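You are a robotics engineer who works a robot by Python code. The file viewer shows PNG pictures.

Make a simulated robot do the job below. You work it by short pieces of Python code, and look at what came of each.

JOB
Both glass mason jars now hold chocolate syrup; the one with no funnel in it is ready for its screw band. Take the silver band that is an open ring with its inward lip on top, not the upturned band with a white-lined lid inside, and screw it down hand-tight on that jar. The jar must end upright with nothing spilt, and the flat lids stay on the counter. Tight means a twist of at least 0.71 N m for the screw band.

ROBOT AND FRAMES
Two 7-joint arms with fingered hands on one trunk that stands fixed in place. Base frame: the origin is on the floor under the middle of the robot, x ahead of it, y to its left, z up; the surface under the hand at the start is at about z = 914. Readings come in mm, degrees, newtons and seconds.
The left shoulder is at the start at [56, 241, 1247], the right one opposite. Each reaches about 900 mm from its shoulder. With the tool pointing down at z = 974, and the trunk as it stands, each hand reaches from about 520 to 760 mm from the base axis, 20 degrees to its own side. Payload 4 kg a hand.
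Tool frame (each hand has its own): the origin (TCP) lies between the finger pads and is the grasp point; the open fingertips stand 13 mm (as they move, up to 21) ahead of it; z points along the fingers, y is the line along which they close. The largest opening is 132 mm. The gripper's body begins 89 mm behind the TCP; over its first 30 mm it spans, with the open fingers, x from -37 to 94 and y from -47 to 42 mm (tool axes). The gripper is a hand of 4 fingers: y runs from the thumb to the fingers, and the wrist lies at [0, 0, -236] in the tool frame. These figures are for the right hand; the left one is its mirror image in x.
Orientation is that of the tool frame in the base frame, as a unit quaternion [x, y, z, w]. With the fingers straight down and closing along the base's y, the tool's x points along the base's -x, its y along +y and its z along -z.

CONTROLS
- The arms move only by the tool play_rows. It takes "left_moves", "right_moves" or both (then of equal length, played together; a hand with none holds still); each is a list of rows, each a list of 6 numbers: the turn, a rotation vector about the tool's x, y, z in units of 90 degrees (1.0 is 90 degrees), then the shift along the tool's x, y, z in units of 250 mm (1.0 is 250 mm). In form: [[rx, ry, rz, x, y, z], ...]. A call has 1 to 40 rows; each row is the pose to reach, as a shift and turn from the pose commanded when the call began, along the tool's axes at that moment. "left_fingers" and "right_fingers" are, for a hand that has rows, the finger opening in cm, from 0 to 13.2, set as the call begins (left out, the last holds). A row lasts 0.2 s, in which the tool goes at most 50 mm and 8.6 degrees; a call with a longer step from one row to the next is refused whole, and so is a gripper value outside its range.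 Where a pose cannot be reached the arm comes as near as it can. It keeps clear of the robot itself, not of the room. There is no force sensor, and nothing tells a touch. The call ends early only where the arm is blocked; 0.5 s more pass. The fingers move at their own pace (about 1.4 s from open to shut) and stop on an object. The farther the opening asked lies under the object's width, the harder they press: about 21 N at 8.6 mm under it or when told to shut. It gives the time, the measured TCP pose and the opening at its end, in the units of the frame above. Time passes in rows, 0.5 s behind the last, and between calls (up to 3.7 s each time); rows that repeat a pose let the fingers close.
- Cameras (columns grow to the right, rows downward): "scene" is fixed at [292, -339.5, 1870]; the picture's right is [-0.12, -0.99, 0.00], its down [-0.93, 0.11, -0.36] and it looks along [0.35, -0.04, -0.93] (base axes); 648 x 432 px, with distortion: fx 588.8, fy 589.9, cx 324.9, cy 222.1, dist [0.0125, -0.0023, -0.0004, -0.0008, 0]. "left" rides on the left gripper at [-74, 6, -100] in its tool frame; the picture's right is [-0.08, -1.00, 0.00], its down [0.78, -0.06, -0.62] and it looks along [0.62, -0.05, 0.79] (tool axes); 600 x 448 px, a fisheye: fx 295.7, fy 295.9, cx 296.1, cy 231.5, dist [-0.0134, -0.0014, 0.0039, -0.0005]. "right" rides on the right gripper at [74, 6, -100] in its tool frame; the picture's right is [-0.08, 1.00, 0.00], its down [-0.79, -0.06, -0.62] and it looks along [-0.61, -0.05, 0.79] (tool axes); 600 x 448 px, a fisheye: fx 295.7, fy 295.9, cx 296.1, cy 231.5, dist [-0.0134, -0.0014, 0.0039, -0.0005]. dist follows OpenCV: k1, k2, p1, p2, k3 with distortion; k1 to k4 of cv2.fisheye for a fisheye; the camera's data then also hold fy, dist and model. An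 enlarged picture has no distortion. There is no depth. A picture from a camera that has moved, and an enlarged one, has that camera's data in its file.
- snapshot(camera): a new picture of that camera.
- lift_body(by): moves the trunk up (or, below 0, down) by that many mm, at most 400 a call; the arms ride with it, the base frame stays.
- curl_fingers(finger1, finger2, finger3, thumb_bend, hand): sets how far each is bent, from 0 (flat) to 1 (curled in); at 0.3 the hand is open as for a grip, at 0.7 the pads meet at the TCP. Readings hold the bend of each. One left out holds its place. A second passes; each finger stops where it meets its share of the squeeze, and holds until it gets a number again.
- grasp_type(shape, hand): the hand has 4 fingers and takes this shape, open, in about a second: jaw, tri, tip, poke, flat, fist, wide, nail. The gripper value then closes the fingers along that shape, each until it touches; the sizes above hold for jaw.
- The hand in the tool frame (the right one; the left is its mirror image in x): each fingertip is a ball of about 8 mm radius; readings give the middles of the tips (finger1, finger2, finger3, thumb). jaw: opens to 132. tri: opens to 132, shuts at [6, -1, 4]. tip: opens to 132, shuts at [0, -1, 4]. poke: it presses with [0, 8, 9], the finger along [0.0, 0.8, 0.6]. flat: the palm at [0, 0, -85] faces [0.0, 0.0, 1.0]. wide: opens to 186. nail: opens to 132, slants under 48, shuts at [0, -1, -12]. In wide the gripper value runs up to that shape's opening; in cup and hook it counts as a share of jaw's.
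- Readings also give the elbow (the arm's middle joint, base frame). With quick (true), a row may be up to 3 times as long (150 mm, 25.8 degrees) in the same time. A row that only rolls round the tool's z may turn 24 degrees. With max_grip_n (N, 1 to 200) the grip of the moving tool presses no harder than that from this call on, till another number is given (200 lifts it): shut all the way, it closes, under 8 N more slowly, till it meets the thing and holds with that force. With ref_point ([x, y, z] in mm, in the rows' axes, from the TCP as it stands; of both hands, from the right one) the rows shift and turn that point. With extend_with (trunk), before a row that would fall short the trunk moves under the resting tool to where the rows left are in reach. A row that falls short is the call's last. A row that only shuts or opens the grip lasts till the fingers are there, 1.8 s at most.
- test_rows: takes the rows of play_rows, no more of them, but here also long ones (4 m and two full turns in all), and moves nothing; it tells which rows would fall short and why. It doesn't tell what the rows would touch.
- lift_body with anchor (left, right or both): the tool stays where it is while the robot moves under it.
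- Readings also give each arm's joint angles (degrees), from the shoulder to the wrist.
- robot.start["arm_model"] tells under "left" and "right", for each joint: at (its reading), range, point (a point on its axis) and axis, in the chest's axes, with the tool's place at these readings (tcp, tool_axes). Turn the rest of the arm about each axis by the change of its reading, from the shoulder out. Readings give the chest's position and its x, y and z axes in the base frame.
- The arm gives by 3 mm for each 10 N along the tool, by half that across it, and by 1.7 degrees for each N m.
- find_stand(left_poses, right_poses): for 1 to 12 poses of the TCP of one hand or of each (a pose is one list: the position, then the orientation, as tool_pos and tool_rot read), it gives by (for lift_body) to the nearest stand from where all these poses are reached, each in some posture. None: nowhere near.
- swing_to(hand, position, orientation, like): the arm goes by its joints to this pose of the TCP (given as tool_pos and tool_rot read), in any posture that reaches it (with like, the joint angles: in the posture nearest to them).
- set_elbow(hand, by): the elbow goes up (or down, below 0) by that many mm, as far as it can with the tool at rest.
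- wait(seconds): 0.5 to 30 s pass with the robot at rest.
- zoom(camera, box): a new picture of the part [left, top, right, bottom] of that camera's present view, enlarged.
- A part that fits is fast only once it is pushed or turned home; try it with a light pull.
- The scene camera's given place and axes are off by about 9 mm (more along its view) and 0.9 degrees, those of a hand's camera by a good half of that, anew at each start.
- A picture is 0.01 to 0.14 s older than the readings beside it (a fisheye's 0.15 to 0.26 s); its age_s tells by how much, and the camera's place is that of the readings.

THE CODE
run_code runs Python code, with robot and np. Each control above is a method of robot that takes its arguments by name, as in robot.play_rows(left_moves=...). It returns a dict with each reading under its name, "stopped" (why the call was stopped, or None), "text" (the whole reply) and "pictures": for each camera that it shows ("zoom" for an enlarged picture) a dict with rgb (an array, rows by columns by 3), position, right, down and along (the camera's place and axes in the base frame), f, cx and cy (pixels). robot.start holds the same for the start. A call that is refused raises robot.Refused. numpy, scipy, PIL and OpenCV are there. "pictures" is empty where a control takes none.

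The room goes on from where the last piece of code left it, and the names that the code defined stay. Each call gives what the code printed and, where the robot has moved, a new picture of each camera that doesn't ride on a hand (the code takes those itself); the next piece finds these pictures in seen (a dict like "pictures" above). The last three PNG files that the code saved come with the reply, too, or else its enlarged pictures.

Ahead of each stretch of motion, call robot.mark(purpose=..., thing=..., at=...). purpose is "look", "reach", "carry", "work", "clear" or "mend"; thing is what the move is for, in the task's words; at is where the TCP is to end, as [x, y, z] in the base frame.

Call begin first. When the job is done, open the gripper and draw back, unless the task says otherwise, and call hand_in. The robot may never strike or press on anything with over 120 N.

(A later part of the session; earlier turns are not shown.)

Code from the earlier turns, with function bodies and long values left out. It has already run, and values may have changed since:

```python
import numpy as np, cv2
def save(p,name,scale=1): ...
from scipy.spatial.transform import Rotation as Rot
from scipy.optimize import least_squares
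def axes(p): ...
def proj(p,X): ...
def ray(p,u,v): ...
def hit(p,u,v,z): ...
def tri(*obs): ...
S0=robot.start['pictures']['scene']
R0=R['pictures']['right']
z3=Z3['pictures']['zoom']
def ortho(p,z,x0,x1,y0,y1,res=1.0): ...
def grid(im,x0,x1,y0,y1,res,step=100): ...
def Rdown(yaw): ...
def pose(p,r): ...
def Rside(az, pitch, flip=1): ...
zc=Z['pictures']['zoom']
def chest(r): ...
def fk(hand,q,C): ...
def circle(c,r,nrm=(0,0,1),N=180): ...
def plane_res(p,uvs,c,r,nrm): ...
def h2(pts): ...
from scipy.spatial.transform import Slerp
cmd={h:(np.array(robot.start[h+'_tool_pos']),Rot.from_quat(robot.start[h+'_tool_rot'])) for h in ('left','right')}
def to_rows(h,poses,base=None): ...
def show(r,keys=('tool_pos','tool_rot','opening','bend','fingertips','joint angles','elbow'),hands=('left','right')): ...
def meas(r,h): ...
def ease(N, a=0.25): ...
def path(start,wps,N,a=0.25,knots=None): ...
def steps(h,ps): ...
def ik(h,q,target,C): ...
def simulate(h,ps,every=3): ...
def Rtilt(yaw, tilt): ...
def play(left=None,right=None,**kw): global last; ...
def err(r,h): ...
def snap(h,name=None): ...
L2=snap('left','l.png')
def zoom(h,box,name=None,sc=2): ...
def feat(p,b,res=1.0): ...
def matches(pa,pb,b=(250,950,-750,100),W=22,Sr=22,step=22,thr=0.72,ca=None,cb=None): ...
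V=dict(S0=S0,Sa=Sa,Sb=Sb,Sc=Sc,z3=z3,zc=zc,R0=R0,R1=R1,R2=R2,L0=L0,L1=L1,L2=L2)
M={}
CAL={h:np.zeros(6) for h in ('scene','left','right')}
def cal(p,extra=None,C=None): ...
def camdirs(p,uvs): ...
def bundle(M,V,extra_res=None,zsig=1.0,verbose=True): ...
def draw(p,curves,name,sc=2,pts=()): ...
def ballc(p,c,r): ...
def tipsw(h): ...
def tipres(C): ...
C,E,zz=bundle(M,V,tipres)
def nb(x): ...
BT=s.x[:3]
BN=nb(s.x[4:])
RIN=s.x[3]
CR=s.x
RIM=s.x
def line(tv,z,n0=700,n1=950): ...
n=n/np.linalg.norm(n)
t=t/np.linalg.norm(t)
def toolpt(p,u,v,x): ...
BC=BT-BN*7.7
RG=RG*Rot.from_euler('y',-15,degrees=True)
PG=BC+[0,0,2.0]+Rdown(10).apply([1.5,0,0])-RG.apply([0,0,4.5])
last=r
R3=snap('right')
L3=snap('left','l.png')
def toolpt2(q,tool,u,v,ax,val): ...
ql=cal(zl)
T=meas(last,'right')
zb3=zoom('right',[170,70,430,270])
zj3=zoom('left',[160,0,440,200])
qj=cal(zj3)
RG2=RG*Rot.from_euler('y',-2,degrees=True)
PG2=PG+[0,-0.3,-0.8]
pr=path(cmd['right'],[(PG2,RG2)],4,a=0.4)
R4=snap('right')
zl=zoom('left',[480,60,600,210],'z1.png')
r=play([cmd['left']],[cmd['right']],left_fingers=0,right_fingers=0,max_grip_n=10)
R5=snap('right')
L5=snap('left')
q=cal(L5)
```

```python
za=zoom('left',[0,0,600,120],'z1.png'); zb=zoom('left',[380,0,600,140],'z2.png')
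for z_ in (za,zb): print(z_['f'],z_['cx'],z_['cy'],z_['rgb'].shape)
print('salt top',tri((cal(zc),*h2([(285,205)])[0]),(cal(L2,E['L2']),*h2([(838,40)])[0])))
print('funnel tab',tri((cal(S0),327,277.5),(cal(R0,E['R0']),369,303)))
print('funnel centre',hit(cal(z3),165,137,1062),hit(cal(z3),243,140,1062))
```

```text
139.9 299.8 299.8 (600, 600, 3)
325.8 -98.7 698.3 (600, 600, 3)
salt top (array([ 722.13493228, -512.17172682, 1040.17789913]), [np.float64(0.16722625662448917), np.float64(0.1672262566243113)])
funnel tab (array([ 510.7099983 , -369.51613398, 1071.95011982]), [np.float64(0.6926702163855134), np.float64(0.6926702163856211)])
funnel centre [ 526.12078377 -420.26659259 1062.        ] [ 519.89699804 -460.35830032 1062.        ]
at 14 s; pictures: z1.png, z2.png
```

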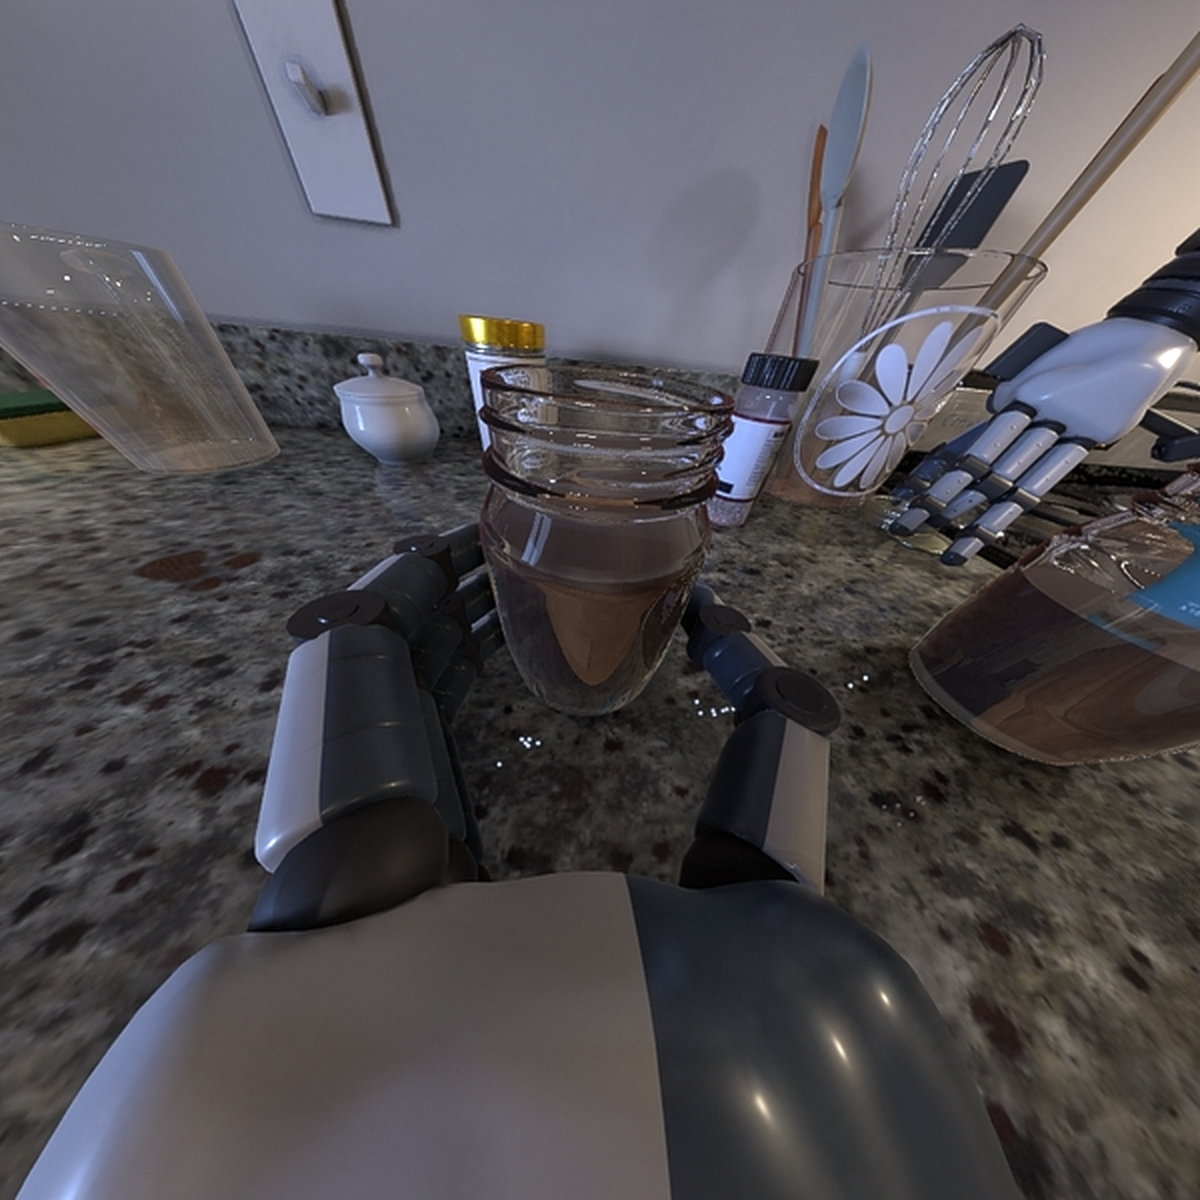

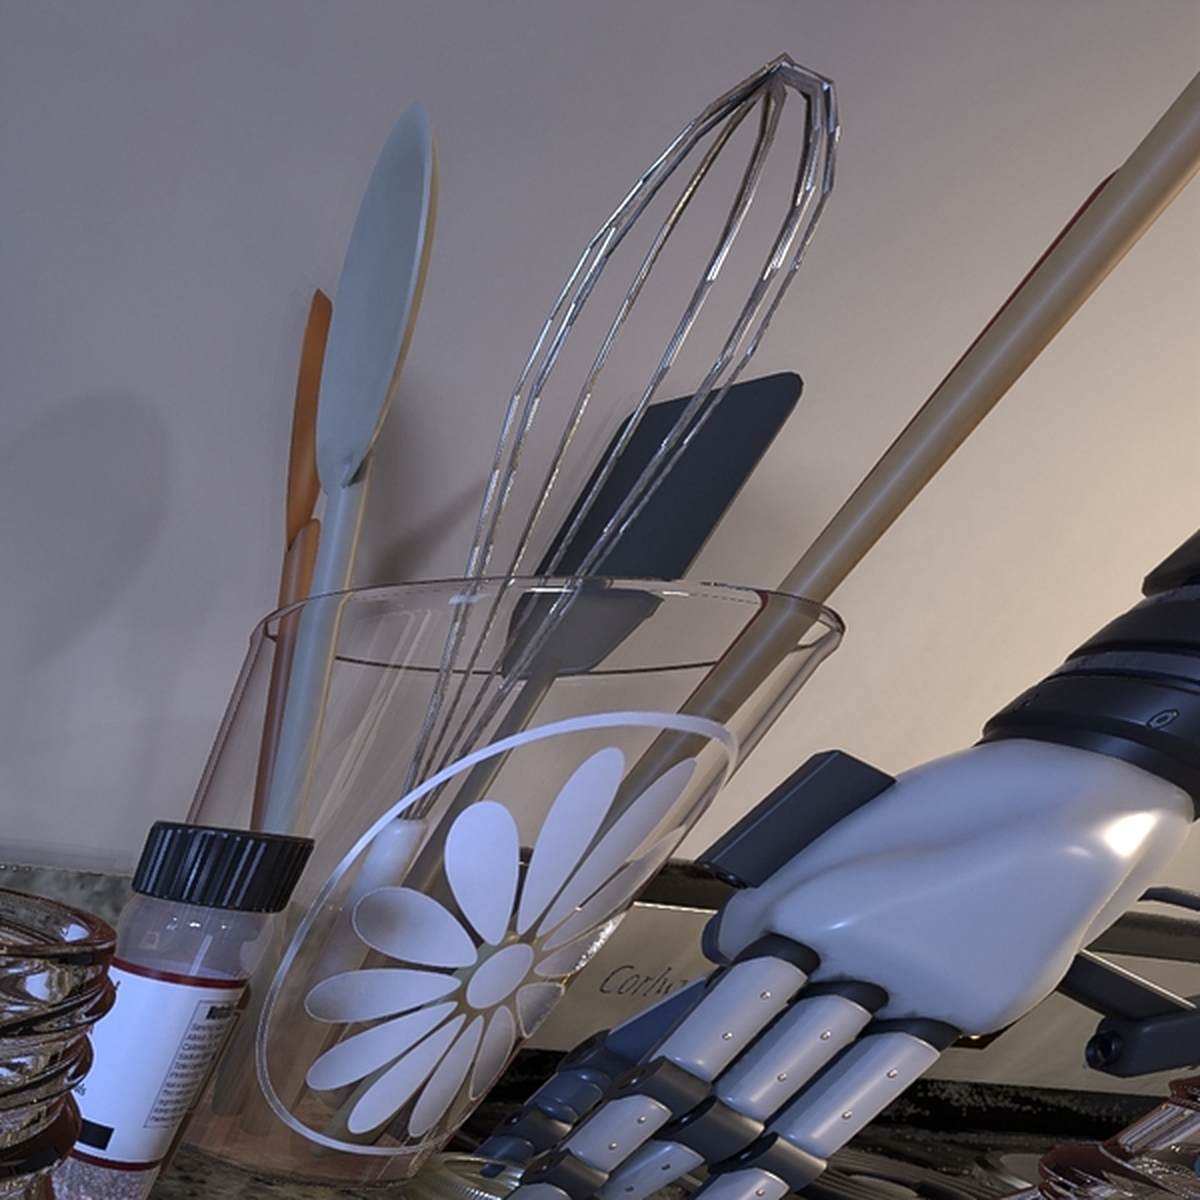

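```python
Pm,Rm=meas(last,'right')
b_ax=Rm.inv().apply(BN); b_c=Rm.inv().apply(BC-Pm)+[-1,-1.5,0]; print(b_ax,b_c)
def level_pose(centre,yaw,b_ax,b_c,up=(0,0,1)):
    R0_=Rdown(yaw); a=R0_.apply(b_ax); up=np.array(up,float)/np.linalg.norm(up); ax=np.cross(a,up); Rr=Rot.from_rotvec(ax/np.linalg.norm(ax)*np.arccos(a@up))*R0_
    return np.array(centre)-Rr.apply(b_c),Rr
def hand_spheres(tips,band=True):
    S=[(np.array(x,float),9) for x in tips]
    for x in tips[:3]: S+=[(np.array([x[0],max(x[1]*0.9,58),-19.]),11),(np.array([x[0],max(x[1]*0.75,55),-52.]),12)]
    S+=[(np.array([0,min(tips[3][1],-54),-23.]),11),(np.array([0,-61,-55.]),12)]
    S+=[(np.array([0,y,z]),37) for y in (-10,5) for z in (-110,-135)]+[(np.array([-46,0,z]),12) for z in (-110,-130)]
    S+=[(np.array([80,6,-106]),22),(np.array([0,0,-175]),34),(np.array([0,0,-236]),50)]
    if band: S+=[(c,8) for c in circle(b_c,29,b_ax,12)]
    return S
def cyl(c,r,zt): return lambda X:(lambda dr,dz: np.hypot(max(dr,0),max(dz,0)) if (dr>0 or dz>0) else max(dr,dz))(np.linalg.norm(X[:2]-c)-r,X[2]-zt)
def lcam(X):
    P,Rr=meas(last,'left'); x=Rr.inv().apply(X-P); d=np.maximum(np.array([-94,-14,-125])-x,x-np.array([-37,26,-89])); return np.linalg.norm(np.maximum(d,0))
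OBS=dict(crock=cyl(CR[:2],94,1105),salt=cyl(np.array([722,-512]),25,1042),van=cyl(np.array([728,-572]),25,1025),funnel=cyl(np.array([522,-420]),45,1074),tab=cyl(np.array([511,-370]),15,1074),jar=cyl(RIM[:2],33,1034.5),lcam=lcam,
         cab=lambda X:np.hypot(max(760-X@n,0),max(1365-X[2],0)),mw=lambda X:np.linalg.norm([max(670-X@n,0),max(1365-X[2],0),max(X@t+105,0)]))
def clear(ps,S,start=None,sub=3):
    a=[start or cmd['right']]+ps; best={k:(1e9,0) for k in OBS}
    for i in range(len(ps)):
        sl=Slerp([0,1],Rot.concatenate([a[i][1],a[i+1][1]]))
        for u in np.arange(1,sub+1)/sub:
            P=a[i][0]*(1-u)+a[i+1][0]*u; Rr=sl(u)
            for c,rad in S:
                X=P+Rr.apply(c)
                for k,f in OBS.items():
                    d=f(X)-rad
                    if d<best[k][0]: best[k]=(round(float(d),1),i)
    return best
goal=level_pose([RIM[0],RIM[1],1058],100,b_ax,b_c); print(goal[0],goal[1].apply([0,0,-1]))
wps=[(cmd['right'][0]+[-9,2,24],RG2),([572,-615,990],RG2),([632,-500,1045],Rtilt(12,17)),([678,-405,1070],Rtilt(42,17)),([697,-345,1070],Rtilt(82,18)),goal]
pr=path(cmd['right'],wps,24,a=0.2,knots=[0,0.07,0.18,0.36,0.60,0.84,1]); print(steps('right',pr))
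print(clear(pr,hand_spheres(last['right_fingertips']))); simulate('right',pr)
print(robot.test_rows(right_moves=to_rows('right',pr))['text'])
```

```text
[-0.30911126 -0.01523479 -0.95090385] [-2.50248282 -2.05118342  5.8619518 ]
[ 703.62174705 -290.50634238 1062.76935756] [ 0.03867327 -0.30706066  0.95090385]
(np.float64(46.06070213806001), 8.683796369790675)
{'crock': (-5.4, 0), 'salt': (20.7, 10), 'van': (53.8, 8), 'funnel': (7.6, 8), 'tab': (64.3, 11), 'jar': (15.5, 23), 'lcam': (44.7, 23), 'cab': (19.3, 13), 'mw': (83.8, 7)}
0 [ 145.   22.  -61.   70. -121.   70.    1.] 0.0 elbow [ 397. -395. 1252.] wrist [ 505. -679. 1158.]
3 [ 148.   21.  -63.   71. -122.   72.    1.] 0.0 elbow [ 391. -387. 1268.] wrist [ 497. -675. 1186.]
6 [ 153.    8.  -64.   80. -122.   73.    5.] 0.0 elbow [ 393. -316. 1304.] wrist [ 521. -599. 1236.]
9 [ 154.   -4.  -60.   80. -122.   75.   11.] 0.0 elbow [ 395. -242. 1315.] wrist [ 574. -503. 1277.]
12 [ 155.   -5.  -55.   73. -124.   81.    2.] 0.0 elbow [ 395. -233. 1314.] wrist [ 616. -461. 1295.]
15 [ 153.   -3.  -49.   65. -127.   87.  -13.] 0.0 elbow [ 403. -243. 1306.] wrist [ 653. -439. 1295.]
18 [ 150.   -2.  -44.   54. -131.   95.  -28.] 0.0 elbow [ 416. -251. 1289.] wrist [ 691. -410. 1294.]
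21 [ 149.   -4.  -40.   52. -132.   96.  -35.] 0.0 elbow [ 421. -237. 1282.] wrist [ 710. -371. 1289.]
23 [ 148.   -4.  -40.   51. -132.   97.  -36.] 0.0 elbow [ 422. -234. 1280.] wrist [ 713. -363. 1287.]
every row is in reach
right fingertips at the last pose, as now bent (base frame): [[623.0, -326.0, 1052.0], [664.0, -295.0, 1056.0], [623.0, -280.0, 1064.0], [747.0, -281.0, 1059.0]]
at 14 s; pictures: scene
```

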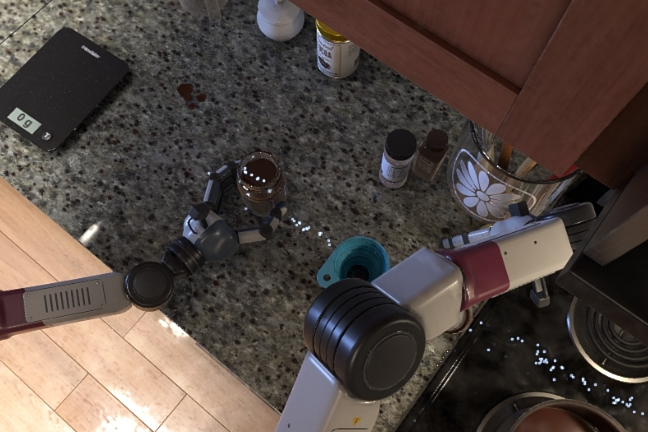

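```python
S=hand_spheres(last['right_fingertips'])
def mk(x1,y1,x2,z2,yw2,x3,yw3):
    wps=[(cmd['right'][0]+[-9,2,24],RG2),([x1,-610,995],Rtilt(y1,17)),([x2,-505,z2],Rtilt(yw2,17)),([x3,-410,1068],Rtilt(yw3,17)),([700,-345,1068],Rtilt(76,18)),goal]
    return path(cmd['right'],wps,25,a=0.2,knots=[0,0.07,0.18,0.33,0.55,0.82,1])
for a in [(582,2,642,1055,0,688,32),(585,0,645,1062,0,690,32),(582,5,640,1062,5,690,36),(590,0,650,1066,2,690,34)]:
    pr=mk(*a); print(a,np.round(steps('right',pr),1),clear(pr[3:],S,start=pr[2],sub=2))
```

```text
(582, 2, 642, 1055, 0, 688, 32) [51.   8.2] {'crock': (2.7, 0), 'salt': (11.8, 6), 'van': (44.2, 5), 'funnel': (27.1, 4), 'tab': (78.6, 14), 'jar': (15.5, 21), 'lcam': (44.7, 21), 'cab': (21.4, 10), 'mw': (85.8, 3)}
(585, 0, 645, 1062, 0, 690, 32) [52.8  8.2] {'crock': (2.7, 1), 'salt': (13.3, 6), 'van': (44.1, 5), 'funnel': (30.7, 4), 'tab': (78.7, 14), 'jar': (15.5, 21), 'lcam': (44.7, 21), 'cab': (21.4, 9), 'mw': (84.8, 4)}
(582, 5, 640, 1062, 5, 690, 36) [52.5  7.4] {'crock': (2.7, 0), 'salt': (16.2, 6), 'van': (48.3, 5), 'funnel': (22.3, 5), 'tab': (78.4, 14), 'jar': (15.5, 21), 'lcam': (44.7, 21), 'cab': (21.4, 9), 'mw': (80.5, 4)}
(590, 0, 650, 1066, 2, 690, 34) [54.   7.8] {'crock': (0.6, 2), 'salt': (13.7, 6), 'van': (40.1, 4), 'funnel': (34.7, 4), 'tab': (78.5, 14), 'jar': (15.5, 21), 'lcam': (44.7, 21), 'cab': (21.3, 9), 'mw': (84.8, 4)}
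at 14 s; pictures: none, as the robot has not moved
```

```python
wps=[(cmd['right'][0]+[-11,3,24],RG2),([570,-605,1005],Rtilt(4,17)),([640,-500,1064],Rtilt(2,17)),([688,-408,1068],Rtilt(34,17)),([700,-345,1068],Rtilt(76,18)),goal]
pr=path(cmd['right'],wps,27,a=0.2,knots=[0,0.06,0.19,0.36,0.57,0.83,1])
print(np.round(steps('right',pr),1),clear(pr[3:],S,start=pr[2],sub=2))
c=clear(pr[3:],S,start=pr[2],sub=2); st=steps('right',pr)
assert st[0]<50 and st[1]<8.6 and min(v[0] for v in c.values())>6
print(robot.test_rows(right_moves=to_rows('right',pr))['text'][:30])
robot.mark(purpose='carry',thing='silver screw band',at=[float(v) for v in goal[0]])
r=play(None,pr); show(r); print(err(r,'left'),err(r,'right'))
R6=snap('right','r.png'); L6=snap('left','l.png')
```

```text
[43.5  7.5] {'crock': (4.6, 0), 'salt': (18.6, 8), 'van': (54.4, 6), 'funnel': (16.7, 5), 'tab': (78.5, 16), 'jar': (15.5, 23), 'lcam': (44.7, 23), 'cab': (21.3, 11), 'mw': (72.4, 4)}
Traceback (most recent call last):
  File "code27", line 6, in <module>
    assert st[0]<50 and st[1]<8.6 and min(v[0] for v in c.values())>6
           ^^^^^^^^^^^^^^^^^^^^^^^^^^^^^^^^^^^^^^^^^^^^^^^^^^^^^^^^^^
AssertionError
at 14 s; pictures: none, as the robot has not moved
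```

```python
print([round(float(np.linalg.norm((p+r_.apply(b_c))[:2]-CR[:2])),1) for p,r_ in [cmd['right']]+pr[:9]])
tr=robot.test_rows(right_moves=to_rows('right',pr))['text']; print(tr[:30]); assert tr.startswith('every')
robot.mark(purpose='carry',thing='silver screw band',at=[float(v) for v in goal[0]])
r=play(None,pr); show(r); print(err(r,'left'),err(r,'right'))
R6=snap('right','r.png'); L6=snap('left','l.png')
```

```text
[125.2, 126.3, 129.6, 134.3, 136.8, 139.1, 144.9, 153.2, 161.0, 173.7]
every row is in reach
right fi
!! None [("right joints allow a turn about the tool's z of", [210.0, -150.0])]
t 20.2 stopped None
  left tool_pos [704.4, -282.8, 957.1]
  left tool_rot [0.315, 0.674, -0.284, 0.605]
  left opening 72.1
  left bend [0.48, 0.48, 0.48, 0.49]
  left fingertips [[-22.8, 44.5, 4.6], [-0.7, 45.0, 6.7], [22.6, 43.7, 6.7], [0.5, -45.3, 3.6]]
  left joint angles [105.7, -2.3, 77.4, 78.6, -11.2, 31.7, 15.0]
  left elbow [478.6, 197.7, 1055.3]
  right tool_pos [704.7, -289.6, 1062.3]
  right tool_rot [0.756, -0.636, -0.113, -0.105]
  right opening 66.4
  right bend [0.17, 0.51, 0.27, 0.49]
  right fingertips [[23.3, 85.4, -0.3], [-0.4, 40.5, 5.2], [-22.4, 76.5, 2.9], [0.4, -44.1, 2.5]]
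  right joint angles [147.9, -4.8, -40.7, 51.0, -131.7, 96.9, -36.3]
  right elbow [423.0, -231.2, 1279.0]
  chest [119.1, 0.4, 1091.9] [[0.9405, 0.0, -0.3397], [0.0, 1.0, 0.0001], [0.3397, -0.0001, 0.9405]]
(array([1.3, 0.9, 0.8]), array([ 0.04,  0.16, -0.19])) (array([ 1.1,  0.9, -0.5]), array([-0.28, -0.04, -0.15]))
at 20 s; pictures: scene, r.png, l.png
```

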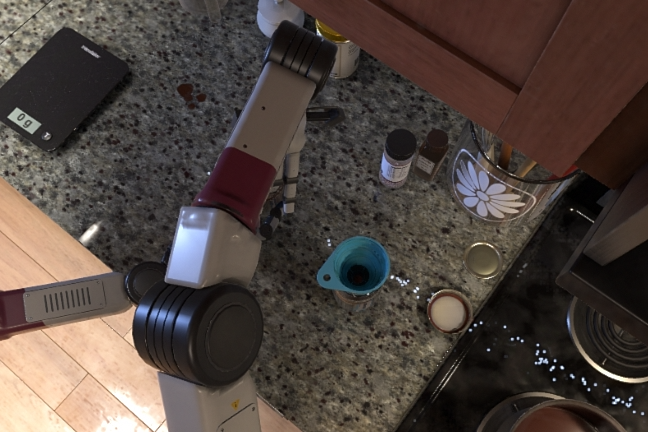

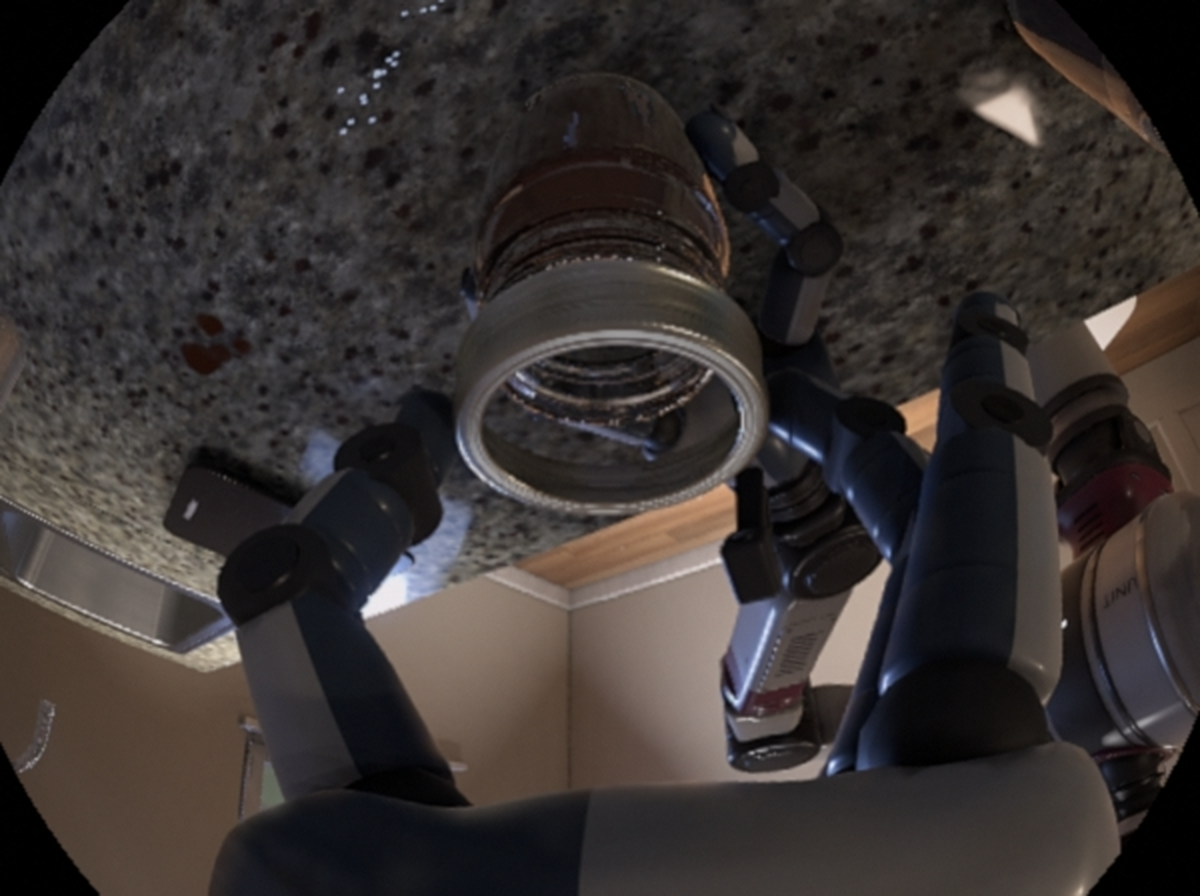

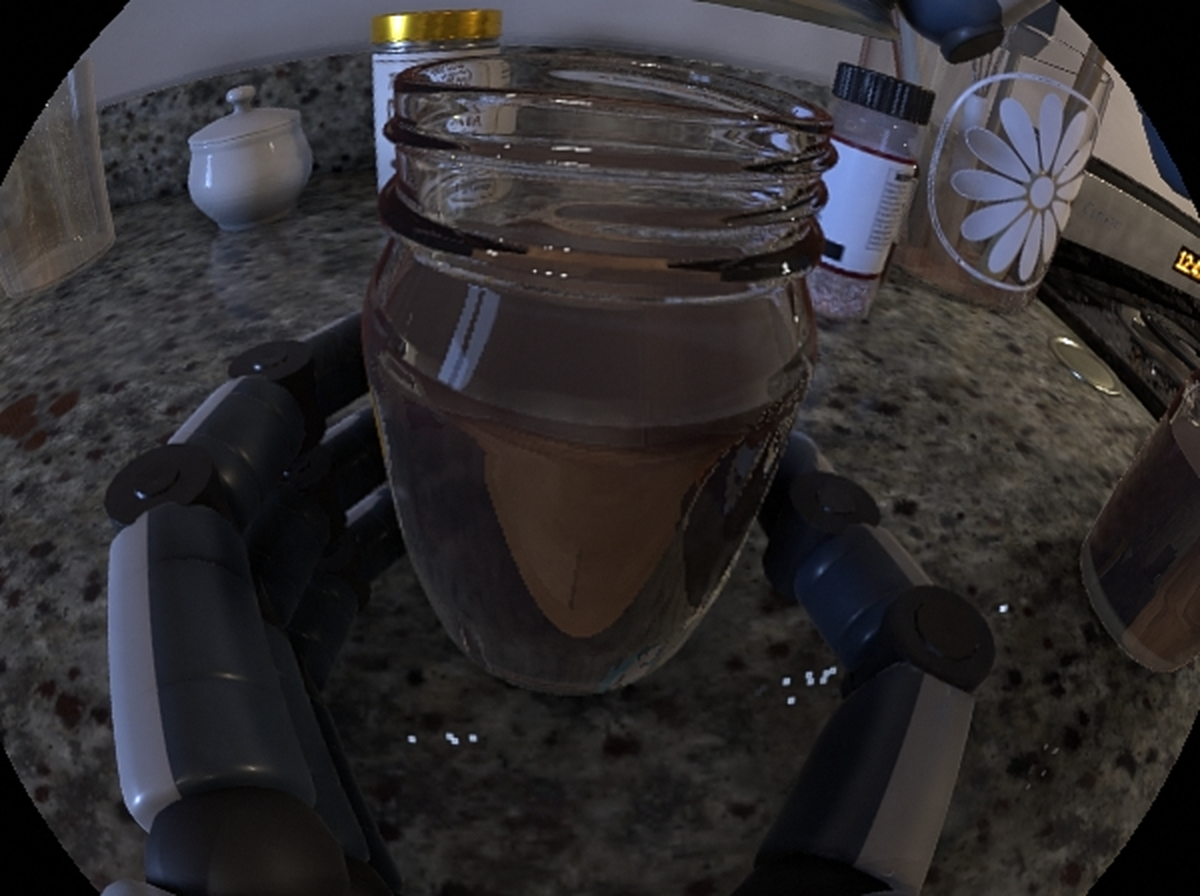

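```python
zR=zoom('right',[205,85,405,285]); zL=zoom('left',[160,0,450,150])
Pm,Rm=meas(last,'right'); cB=Pm+Rm.apply(b_c); nB=Rm.apply(b_ax); print(cB,nB)
def bandcurves(c,nn): return [circle(c+nn*7.7,RIN,nn),circle(c-nn*7.6,36.2,nn)]
draw(cal(zR),bandcurves(cB,nB)+[circle(RIM[:3],RIM[3])],'z1.png'); draw(cal(zL),bandcurves(cB,nB)+[circle(RIM[:3],RIM[3])],'z2.png')
```

```text
[ 706.08912215 -285.13271514 1057.50980604] [-6.18270660e-04  4.84369073e-03  9.99988078e-01]
at 20 s; pictures: z1.png, z2.png
```

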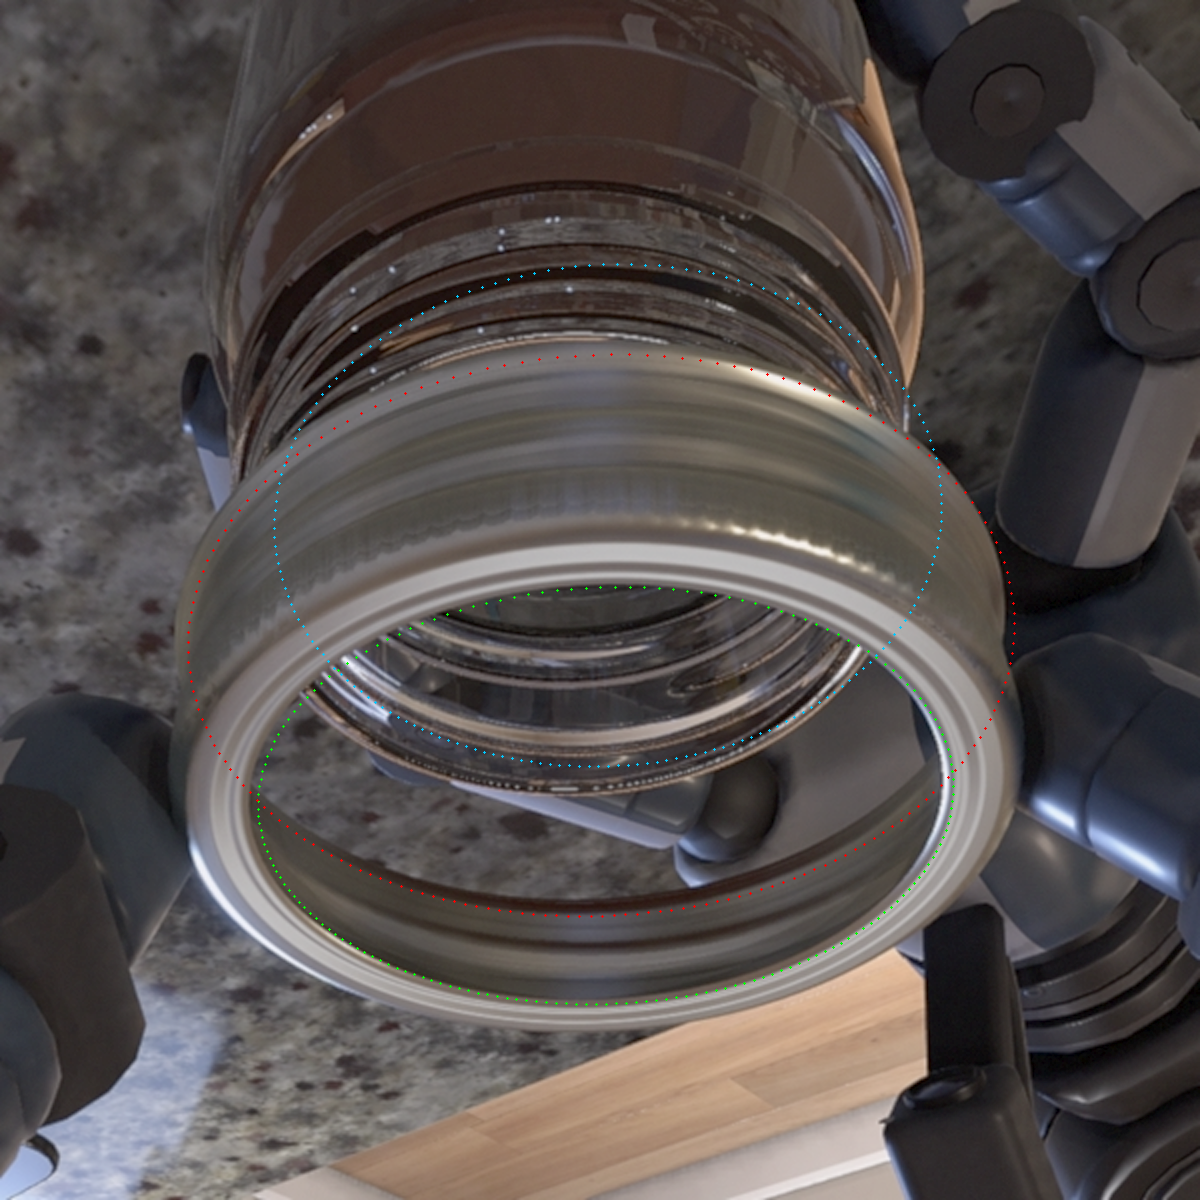

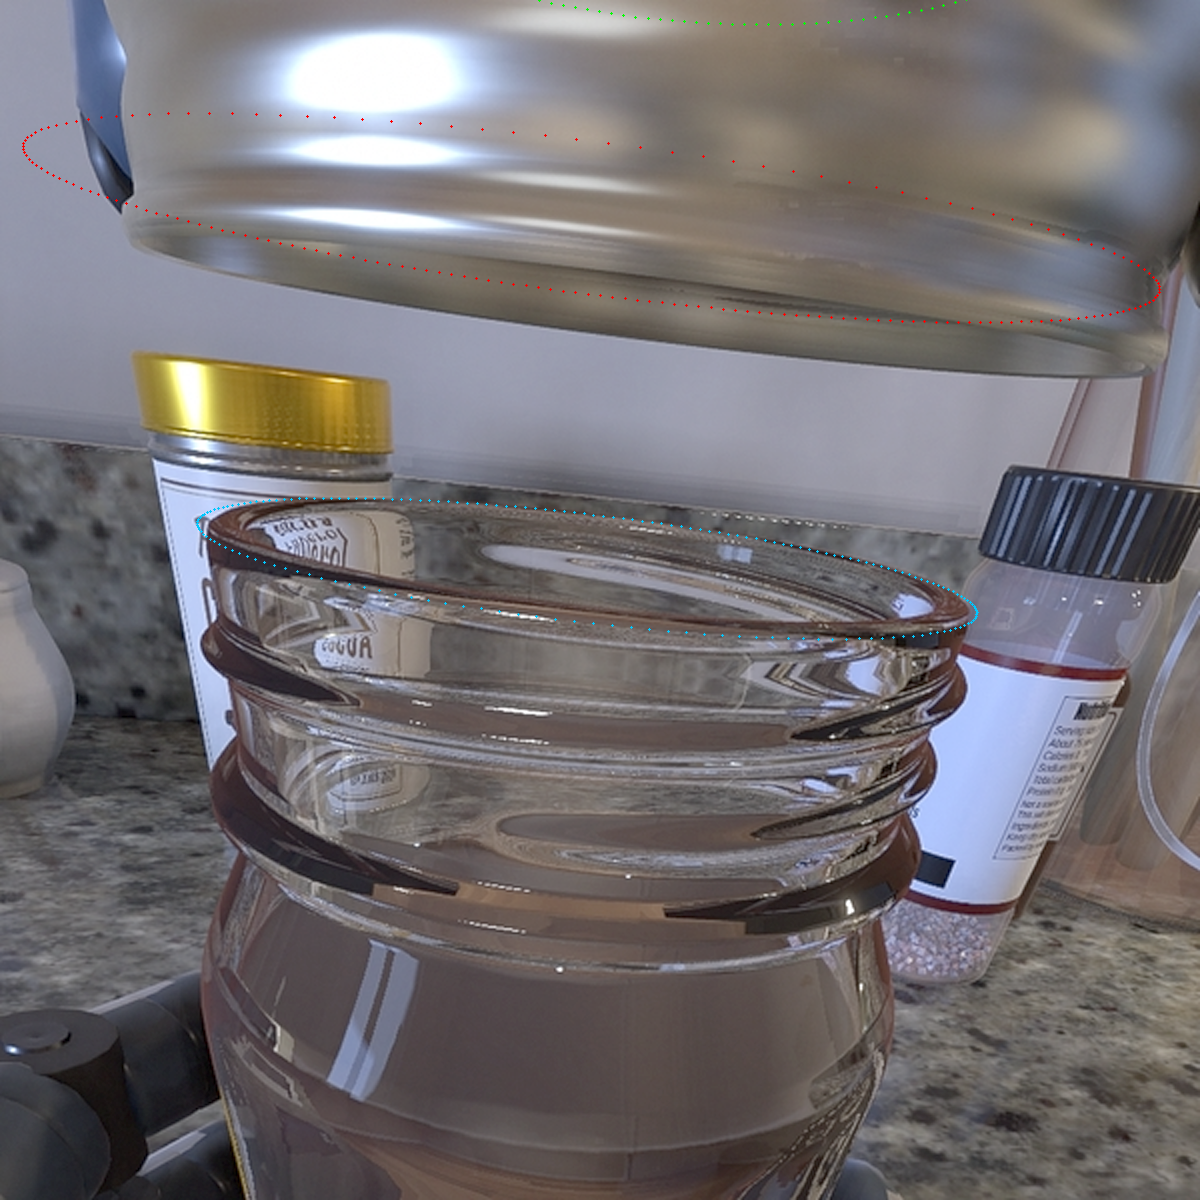

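```python
V.update(R3=R3,R4=R4,L3=L3,R6=R6,L6=L6)
for a,b_ in [(s_,v) for s_ in ('S0','Sa','Sb','zc','L2','R2') for v in ('R3','R4','L3','R6','L6')]+[('R6','L6')]:
    m=matches(V[a],V[b_],ca=cal(V[a]),cb=cal(V[b_]),Sr=12,step=16,W=20,b=(400,1000,-720,100))
    m=[x for x in m if np.linalg.norm(x[3]-x[2])<9]
    if len(m)>2: M[a,b_]=m; d=np.array([x[3]-x[2] for x in m])[:,:2]; print(a,b_,len(m),np.median(d,0).round(1),d.std(0).round(1))
C,E,zz=bundle(M,V,tipres)
```

```text
S0 R3 34 [2.  0.1] [0.7 0.3]
S0 R4 18 [-2.1 -3.1] [1.8 0.6]
S0 L3 148 [ 0.4 -1.9] [0.7 1.5]
S0 R6 267 [2.9 5.9] [0.7 2. ]
S0 L6 183 [-0.3 -0.3] [1.2 0.7]
Sa L3 69 [ 1.4 -1.2] [0.3 0.4]
Sa R6 180 [3.7 6.7] [0.7 0.7]
Sa L6 79 [-1.6 -0.6] [0.9 0.7]
Sb L3 10 [ 1.5 -0.9] [0.1 0.2]
Sb R6 31 [2.2 3.2] [0.8 1.4]
Sb L6 7 [ 0.9 -0.2] [0.  0.1]
zc R3 36 [2.  0.4] [0.9 0.3]
zc R4 17 [-1.9 -3. ] [1.6 0.6]
zc L3 61 [ 0.4 -4.1] [0.7 1. ]
zc L6 83 [0.2 0.2] [0.2 0.4]
L2 R3 11 [2.2 0.6] [0.7 0.8]
L2 R4 7 [-3.9 -2.8] [0.4 0.6]
L2 L3 155 [-1.2 -2.6] [1.6 2.2]
L2 R6 174 [0.  6.9] [1.1 2.3]
L2 L6 193 [-1.1 -0.2] [2.8 1.2]
R2 R3 25 [ 1.6 -0.2] [0.6 1. ]
R2 R4 11 [ 0.7 -2.6] [1.3 1.1]
R2 L3 31 [-0.1 -2.4] [0.7 1.7]
R2 R6 50 [3.3 5.9] [0.4 0.6]
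R2 L6 50 [-2.3 -0.9] [1.8 0.8]
R6 L6 23 [-4.3 -7.1] [1.1 1.3]
R0 R1 75 [ 0.1 -0. ] 0.16 | R0 R2 25 [ 0.  -0.2] 0.23 | R1 R2 8 [-0.1 -0.3] 0.15 | L0 L1 92 [0.  0.1] 0.09 | L0 L2 58 [ 0.1 -0.1] 0.19 | L1 L2 20 [0.2 0. ] 0.17 | R0 L2 86 [ 0.1 -0. ] 0.19 | R1 L2 15 [0.  0.1] 0.13 | R1 L1 29 [0.  0.1] 0.27 | R0 L0 93 [-0.  0.] 0.13 | S0 R0 105 [0.2 0.1] 0.21 | S0 R1 8 [0.1 0.1] 0.24 | S0 R2 27 [-0.1  0.1] 0.3 | S0 L0 85 [0.1 0.1] 0.11 | S0 L1 63 [0.1 0. ] 0.1 | S0 L2 149 [0.2 0.2] 0.23 | Sa R0 8 [ 0.  -0.1] 0.2 | Sa R2 8 [ 0.2 -0.3] 0.29 | Sa L2 70 [-0.2 -0.2] 0.18 | Sb R0 23 [-0.2 -0.3] 0.25 | Sb R2 4 [ 0.1 -0.4] 0.18 | Sb L0 18 [-0.2 -0.4] 0.28 | Sb L1 13 [-0.2 -0.3] 0.26 | Sb L2 34 [-0.2 -0.4] 0.27 | z3 R0 24 [-0.3 -0.3] 0.31 | z3 R1 5 [-0.5 -0.5] 0.51 | z3 R2 3 [-0.9 -0.8] 0.77 | z3 L0 14 [-0.2 -0.2] 0.25 | z3 L1 3 [-0.2 -0.4] 0.24 | z3 L2 9 [-0.4 -0.5] 0.47 | zc R0 41 [-0.1 -0.1] 0.24 | zc R1 2 [ 0.3 -0.1] 0.14 | zc R2 5 [-0.8 -0.3] 0.69 | zc L0 9 [-0.2 -0.1] 0.2 | zc L2 38 [-0.3 -0.1] 0.19 | S0 R3 34 [0.1 0.2] 0.18 | S0 R4 18 [0.2 0.2] 0.28 | S0 L3 148 [0.2 0.2] 0.2 | S0 R6 267 [0.2 0.2] 0.2 | S0 L6 183 [0.2 0.1] 0.19 | Sa L3 69 [-0.3 -0.2] 0.28 | Sa R6 180 [-0.3 -0.2] 0.24 | Sa L6 79 [-0.2 -0.2] 0.22 | Sb L3 10 [-0.2 -0.2] 0.19 | Sb R6 31 [-0.2 -0.1] 0.22 | Sb L6 7 [-0.4 -0.4] 0.38 | zc R3 36 [-0.1 -0.1] 0.16 | zc R4 17 [-0.2 -0. ] 0.17 | zc L3 61 [-0.2 -0.2] 0.19 | zc L6 83 [-0.1 -0.1] 0.16 | L2 R3 11 [ 0.1 -0. ] 0.18 | L2 R4 7 [0.2 0.1] 0.28 | L2 L3 155 [ 0.  -0.1] 0.19 | L2 R6 174 [ 0.  -0.1] 0.14 | L2 L6 193 [0. 0.] 0.15 | R2 R3 25 [ 0.1 -0. ] 0.18 | R2 R4 11 [-0.1 -0.2] 0.28 | R2 L3 31 [-0.  0.] 0.25 | R2 R6 50 [-0.1 -0.1] 0.23 | R2 L6 50 [-0.1  0. ] 0.18 | R6 L6 23 [ 0. -0.] 0.1 | 
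scene [-0.71 -0.06 -0.13  2.19 -8.45 13.32] [0.04 0.04 0.05 0.7  0.79 0.92]
left [ 0.16  0.25 -0.39  2.11 -4.17  0.81] [0.06 0.06 0.07 0.34 0.29 0.35]
right [-0.12  0.13 -0.14 -6.67  6.24 -6.37] [0.05 0.07 0.06 0.35 0.32 0.43]
z 0.2528663562303551
R0 [-0.    0.18 -0.07  0.26 -0.47  0.16]
R1 [-0.13  0.1  -0.04  0.1   1.84  0.24]
R2 [ 0.    0.12 -0.11 -0.45  0.42  0.87]
L0 [ 0.   -0.1   0.03  0.22  0.18  0.09]
L1 [ 0.11  0.06  0.06 -1.78 -0.87 -0.58]
L2 [-0.23  0.14 -0.24  0.07 -0.4   0.32]
R3 [ 0.21  0.07  0.01  0.24 -0.41  0.49]
R4 [-0.14  0.16  0.    0.38  0.8  -1.36]
L3 [-0.04 -0.21  0.04  0.11  0.92 -0.16]
R6 [ 0.02 -0.29  0.26  2.16 -1.64 -1.6 ]
L6 [ 0.15 -0.09  0.05 -0.44  0.35 -0.6 ]
at 20 s; pictures: none, as the robot has not moved
```

```python
CAL.update(C)
qR=cal(zR,E['R6']); qL=cal(zL,E['L6'])
def curve_res(p,uvs,c,r,nn):
    pts=proj(p,circle(c,r,nn,240)); d=(np.array(c)-p['position'])@p['along']; out=[]
    A=pts; B=np.roll(pts,-1,0); AB=B-A
    for uv in uvs:
        k=np.clip(((uv-A)*AB).sum(1)/(AB*AB).sum(1),0,1); e=uv-(A+AB*k[:,None]); i=np.argmin((e*e).sum(1))
        out.append((AB[i,0]*e[i,1]-AB[i,1]*e[i,0])/np.linalg.norm(AB[i])*d/p['f'])
    return np.array(out)
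bi_R=np.array(h2([(250,800),(275,717),(340,655),(440,611),(600,586),(740,597),(860,647),(925,712),(943,785),(920,870),(830,945),(700,992),(580,1002),(450,986),(340,940),(272,870)]))
bb_R=np.array(h2([(176,640),(195,552),(245,480),(340,403),(460,358),(600,341),(740,357),(860,405),(950,473),(1000,570)]))
bb_L=np.array(h2([(150,256),(230,277),(400,308),(600,340),(800,365),(950,376),(1080,378),(1145,373)]))
bb_Ls=np.array(h2([(124,228),(1168,350)]))
rim_R=np.array(h2([(305,700),(370,748),(450,779),(560,795),(680,782),(780,741),(850,675)]))
rim_L=np.array(h2([(212,520),(250,502),(340,497),(500,504),(700,528),(850,560),(940,590),(968,615),(900,632),(750,625),(600,612),(450,592),(300,563),(230,540)]))
def fb(x):
    c=x[:3]; nn=nb(x[3:5])
    return np.r_[curve_res(qR,bi_R,c+nn*x[6]/2,x[5],nn),curve_res(qR,bb_R,c-nn*(x[6]/2-1),x[7],nn),curve_res(qL,bb_L,c-nn*x[6]/2,x[7]-1,nn),curve_res(qL,bb_Ls,c-nn*(x[6]/2-1),x[7],nn)]
s=least_squares(fb,[703,-289,1055,0,0,28.8,15.3,36.3]); print('band',s.x.round(3),s.fun.round(1)); Bf=s.x
s=least_squares(lambda x:np.r_[curve_res(qR,rim_R,x[:3],x[3],[0,0,1]),curve_res(qL,rim_L,x[:3],x[3],[0,0,1])],[705,-286,1034,31]); print('rim',s.x.round(2),s.fun.round(1)); Jf=s.x
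cv_=[circle(Bf[:3]+nb(Bf[3:5])*Bf[6]/2,Bf[5],nb(Bf[3:5])),circle(Bf[:3]-nb(Bf[3:5])*(Bf[6]/2-1),Bf[7],nb(Bf[3:5])),circle(Jf[:3],Jf[3])]
draw(qR,cv_,'z1.png'); draw(qL,cv_+[circle([Jf[0],Jf[1],Jf[2]-20],34.5),circle([Jf[0],Jf[1],985],39.2)],'z2.png')
```

```text
band [ 7.047440e+02 -2.883800e+02  1.056346e+03 -9.000000e-03  6.000000e-03
  2.890900e+01  1.729000e+01  3.636500e+01] [-0.2  0.2  0.3 -0.  -0.2  0.   0.  -0.  -0.2  0.4  0.3  0.2 -0.  -0.1
 -0.2 -0.5  0.1  0.  -0.1  0.3  0.1 -0.  -0.1 -0.3  0.1  0.1  0.   0.2
  0.2 -0.  -0.2  0.   0.4  0.1 -0.1  0.3]
rim [ 705.3  -284.83 1034.31   31.04] [ 0.5  0.3  0.1  0.   0.2  0.3 -0.2 -0.5  0.   0.   0.  -0.  -0.3 -0.6
  0.2  0.4 -0.2 -0.3 -0.3 -0.1 -0.1]
at 20 s; pictures: z1.png, z2.png
```

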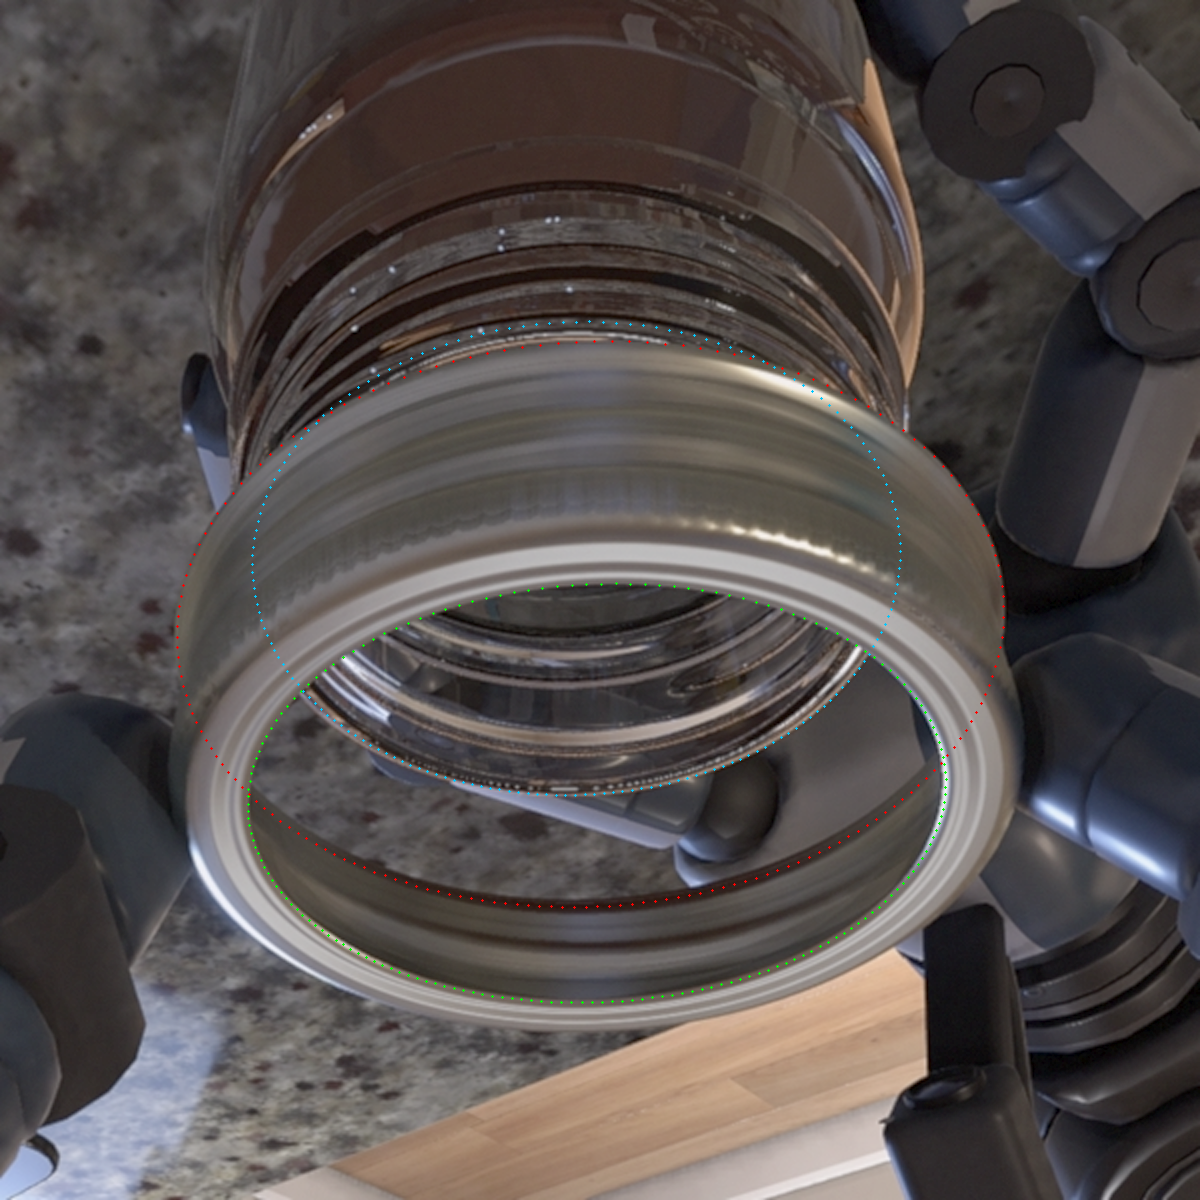

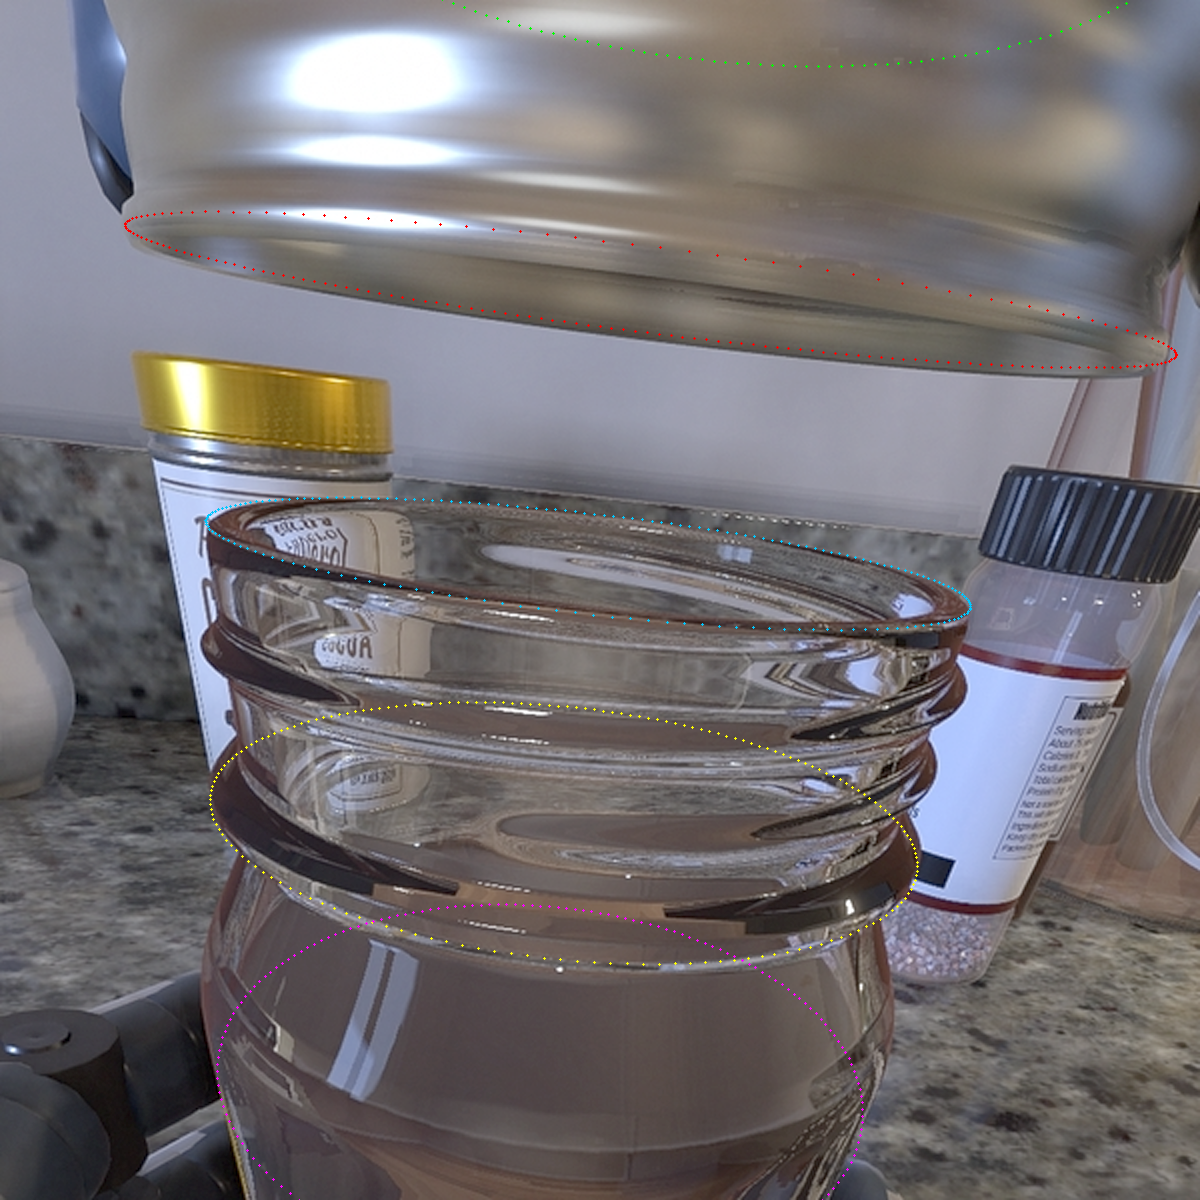

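```python
Pm,Rm=meas(last,'right')
b_c=Rm.inv().apply(Bf[:3]+[1.0,3.0,0.8]-Pm)  # in-hand, for pivoting only
dR=Rot.from_rotvec(np.cross(nb(Bf[3:5]),[0,0,1]))
def shifted(d,dR=Rot.identity()):
    p,r_=cmd['right']; c=p+r_.apply(b_c); r2=dR*r_; return (c+np.array(d)-r2.apply(b_c),r2)
dxy=Jf[:2]-Bf[:2]
pr=[shifted([*(dxy*0.6),-2],dR),shifted([*dxy,-6],dR),shifted([*dxy,-10.5],dR),shifted([*dxy,-14.5],dR),shifted([*dxy,-17.5],dR),shifted([*dxy,-19],dR)]
robot.mark(purpose='carry',thing='silver screw band',at=[float(v) for v in pr[-1][0]])
r=play(None,pr); show(r,keys=('tool_pos','opening','fingertips')); print(err(r,'left'),err(r,'right'))
def look():
    global zR,zL,qR,qL
    zR=zoom('right',[205,85,405,285]); zL=zoom('left',[160,0,450,150])
    zL2=dict(zL); zL2['position'],zL2['right'],zL2['down'],zL2['along']=[L6[k] for k in ('position','right','down','along')]
    qR=cal(zR,E['R6']); qL=cal(zL,E['L6'])
look()
def bc(z,xy=None): 
    xy=Jf[:2] if xy is None else xy
    return [circle([*xy,z+17.3],28.9),circle([*xy,z+1],36.36),circle([Jf[0],Jf[1],Jf[2]-20],34.5)]
draw(qR,bc(1028.7),'z1.png'); draw(qL,bc(1028.7),'z2.png')
```

```text
!! None [("right joints allow a turn about the tool's z of", [210.0, -140.0])]
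t 21.7 stopped None
  left tool_pos [704.4, -282.8, 957.2]
  left opening 72.1
  left fingertips [[-22.8, 44.5, 4.6], [-0.7, 45.0, 6.7], [22.6, 43.7, 6.7], [0.5, -45.3, 3.6]]
  right tool_pos [703.4, -286.3, 1042.4]
  right opening 66.4
  right fingertips [[23.3, 85.4, -0.3], [-0.4, 40.5, 5.2], [-22.4, 76.5, 2.9], [0.4, -44.1, 2.5]]
  chest [119.4, 0.5, 1091.8] [[0.9405, 0.0, -0.3399], [0.0, 1.0, 0.0], [0.3399, 0.0, 0.9405]]
(array([1.3, 0.9, 0.9]), array([ 0.04,  0.16, -0.19])) (array([-0.8,  0.7, -1.4]), array([-0.08, -0.12,  0.  ]))
at 22 s; pictures: scene, z1.png, z2.png
```

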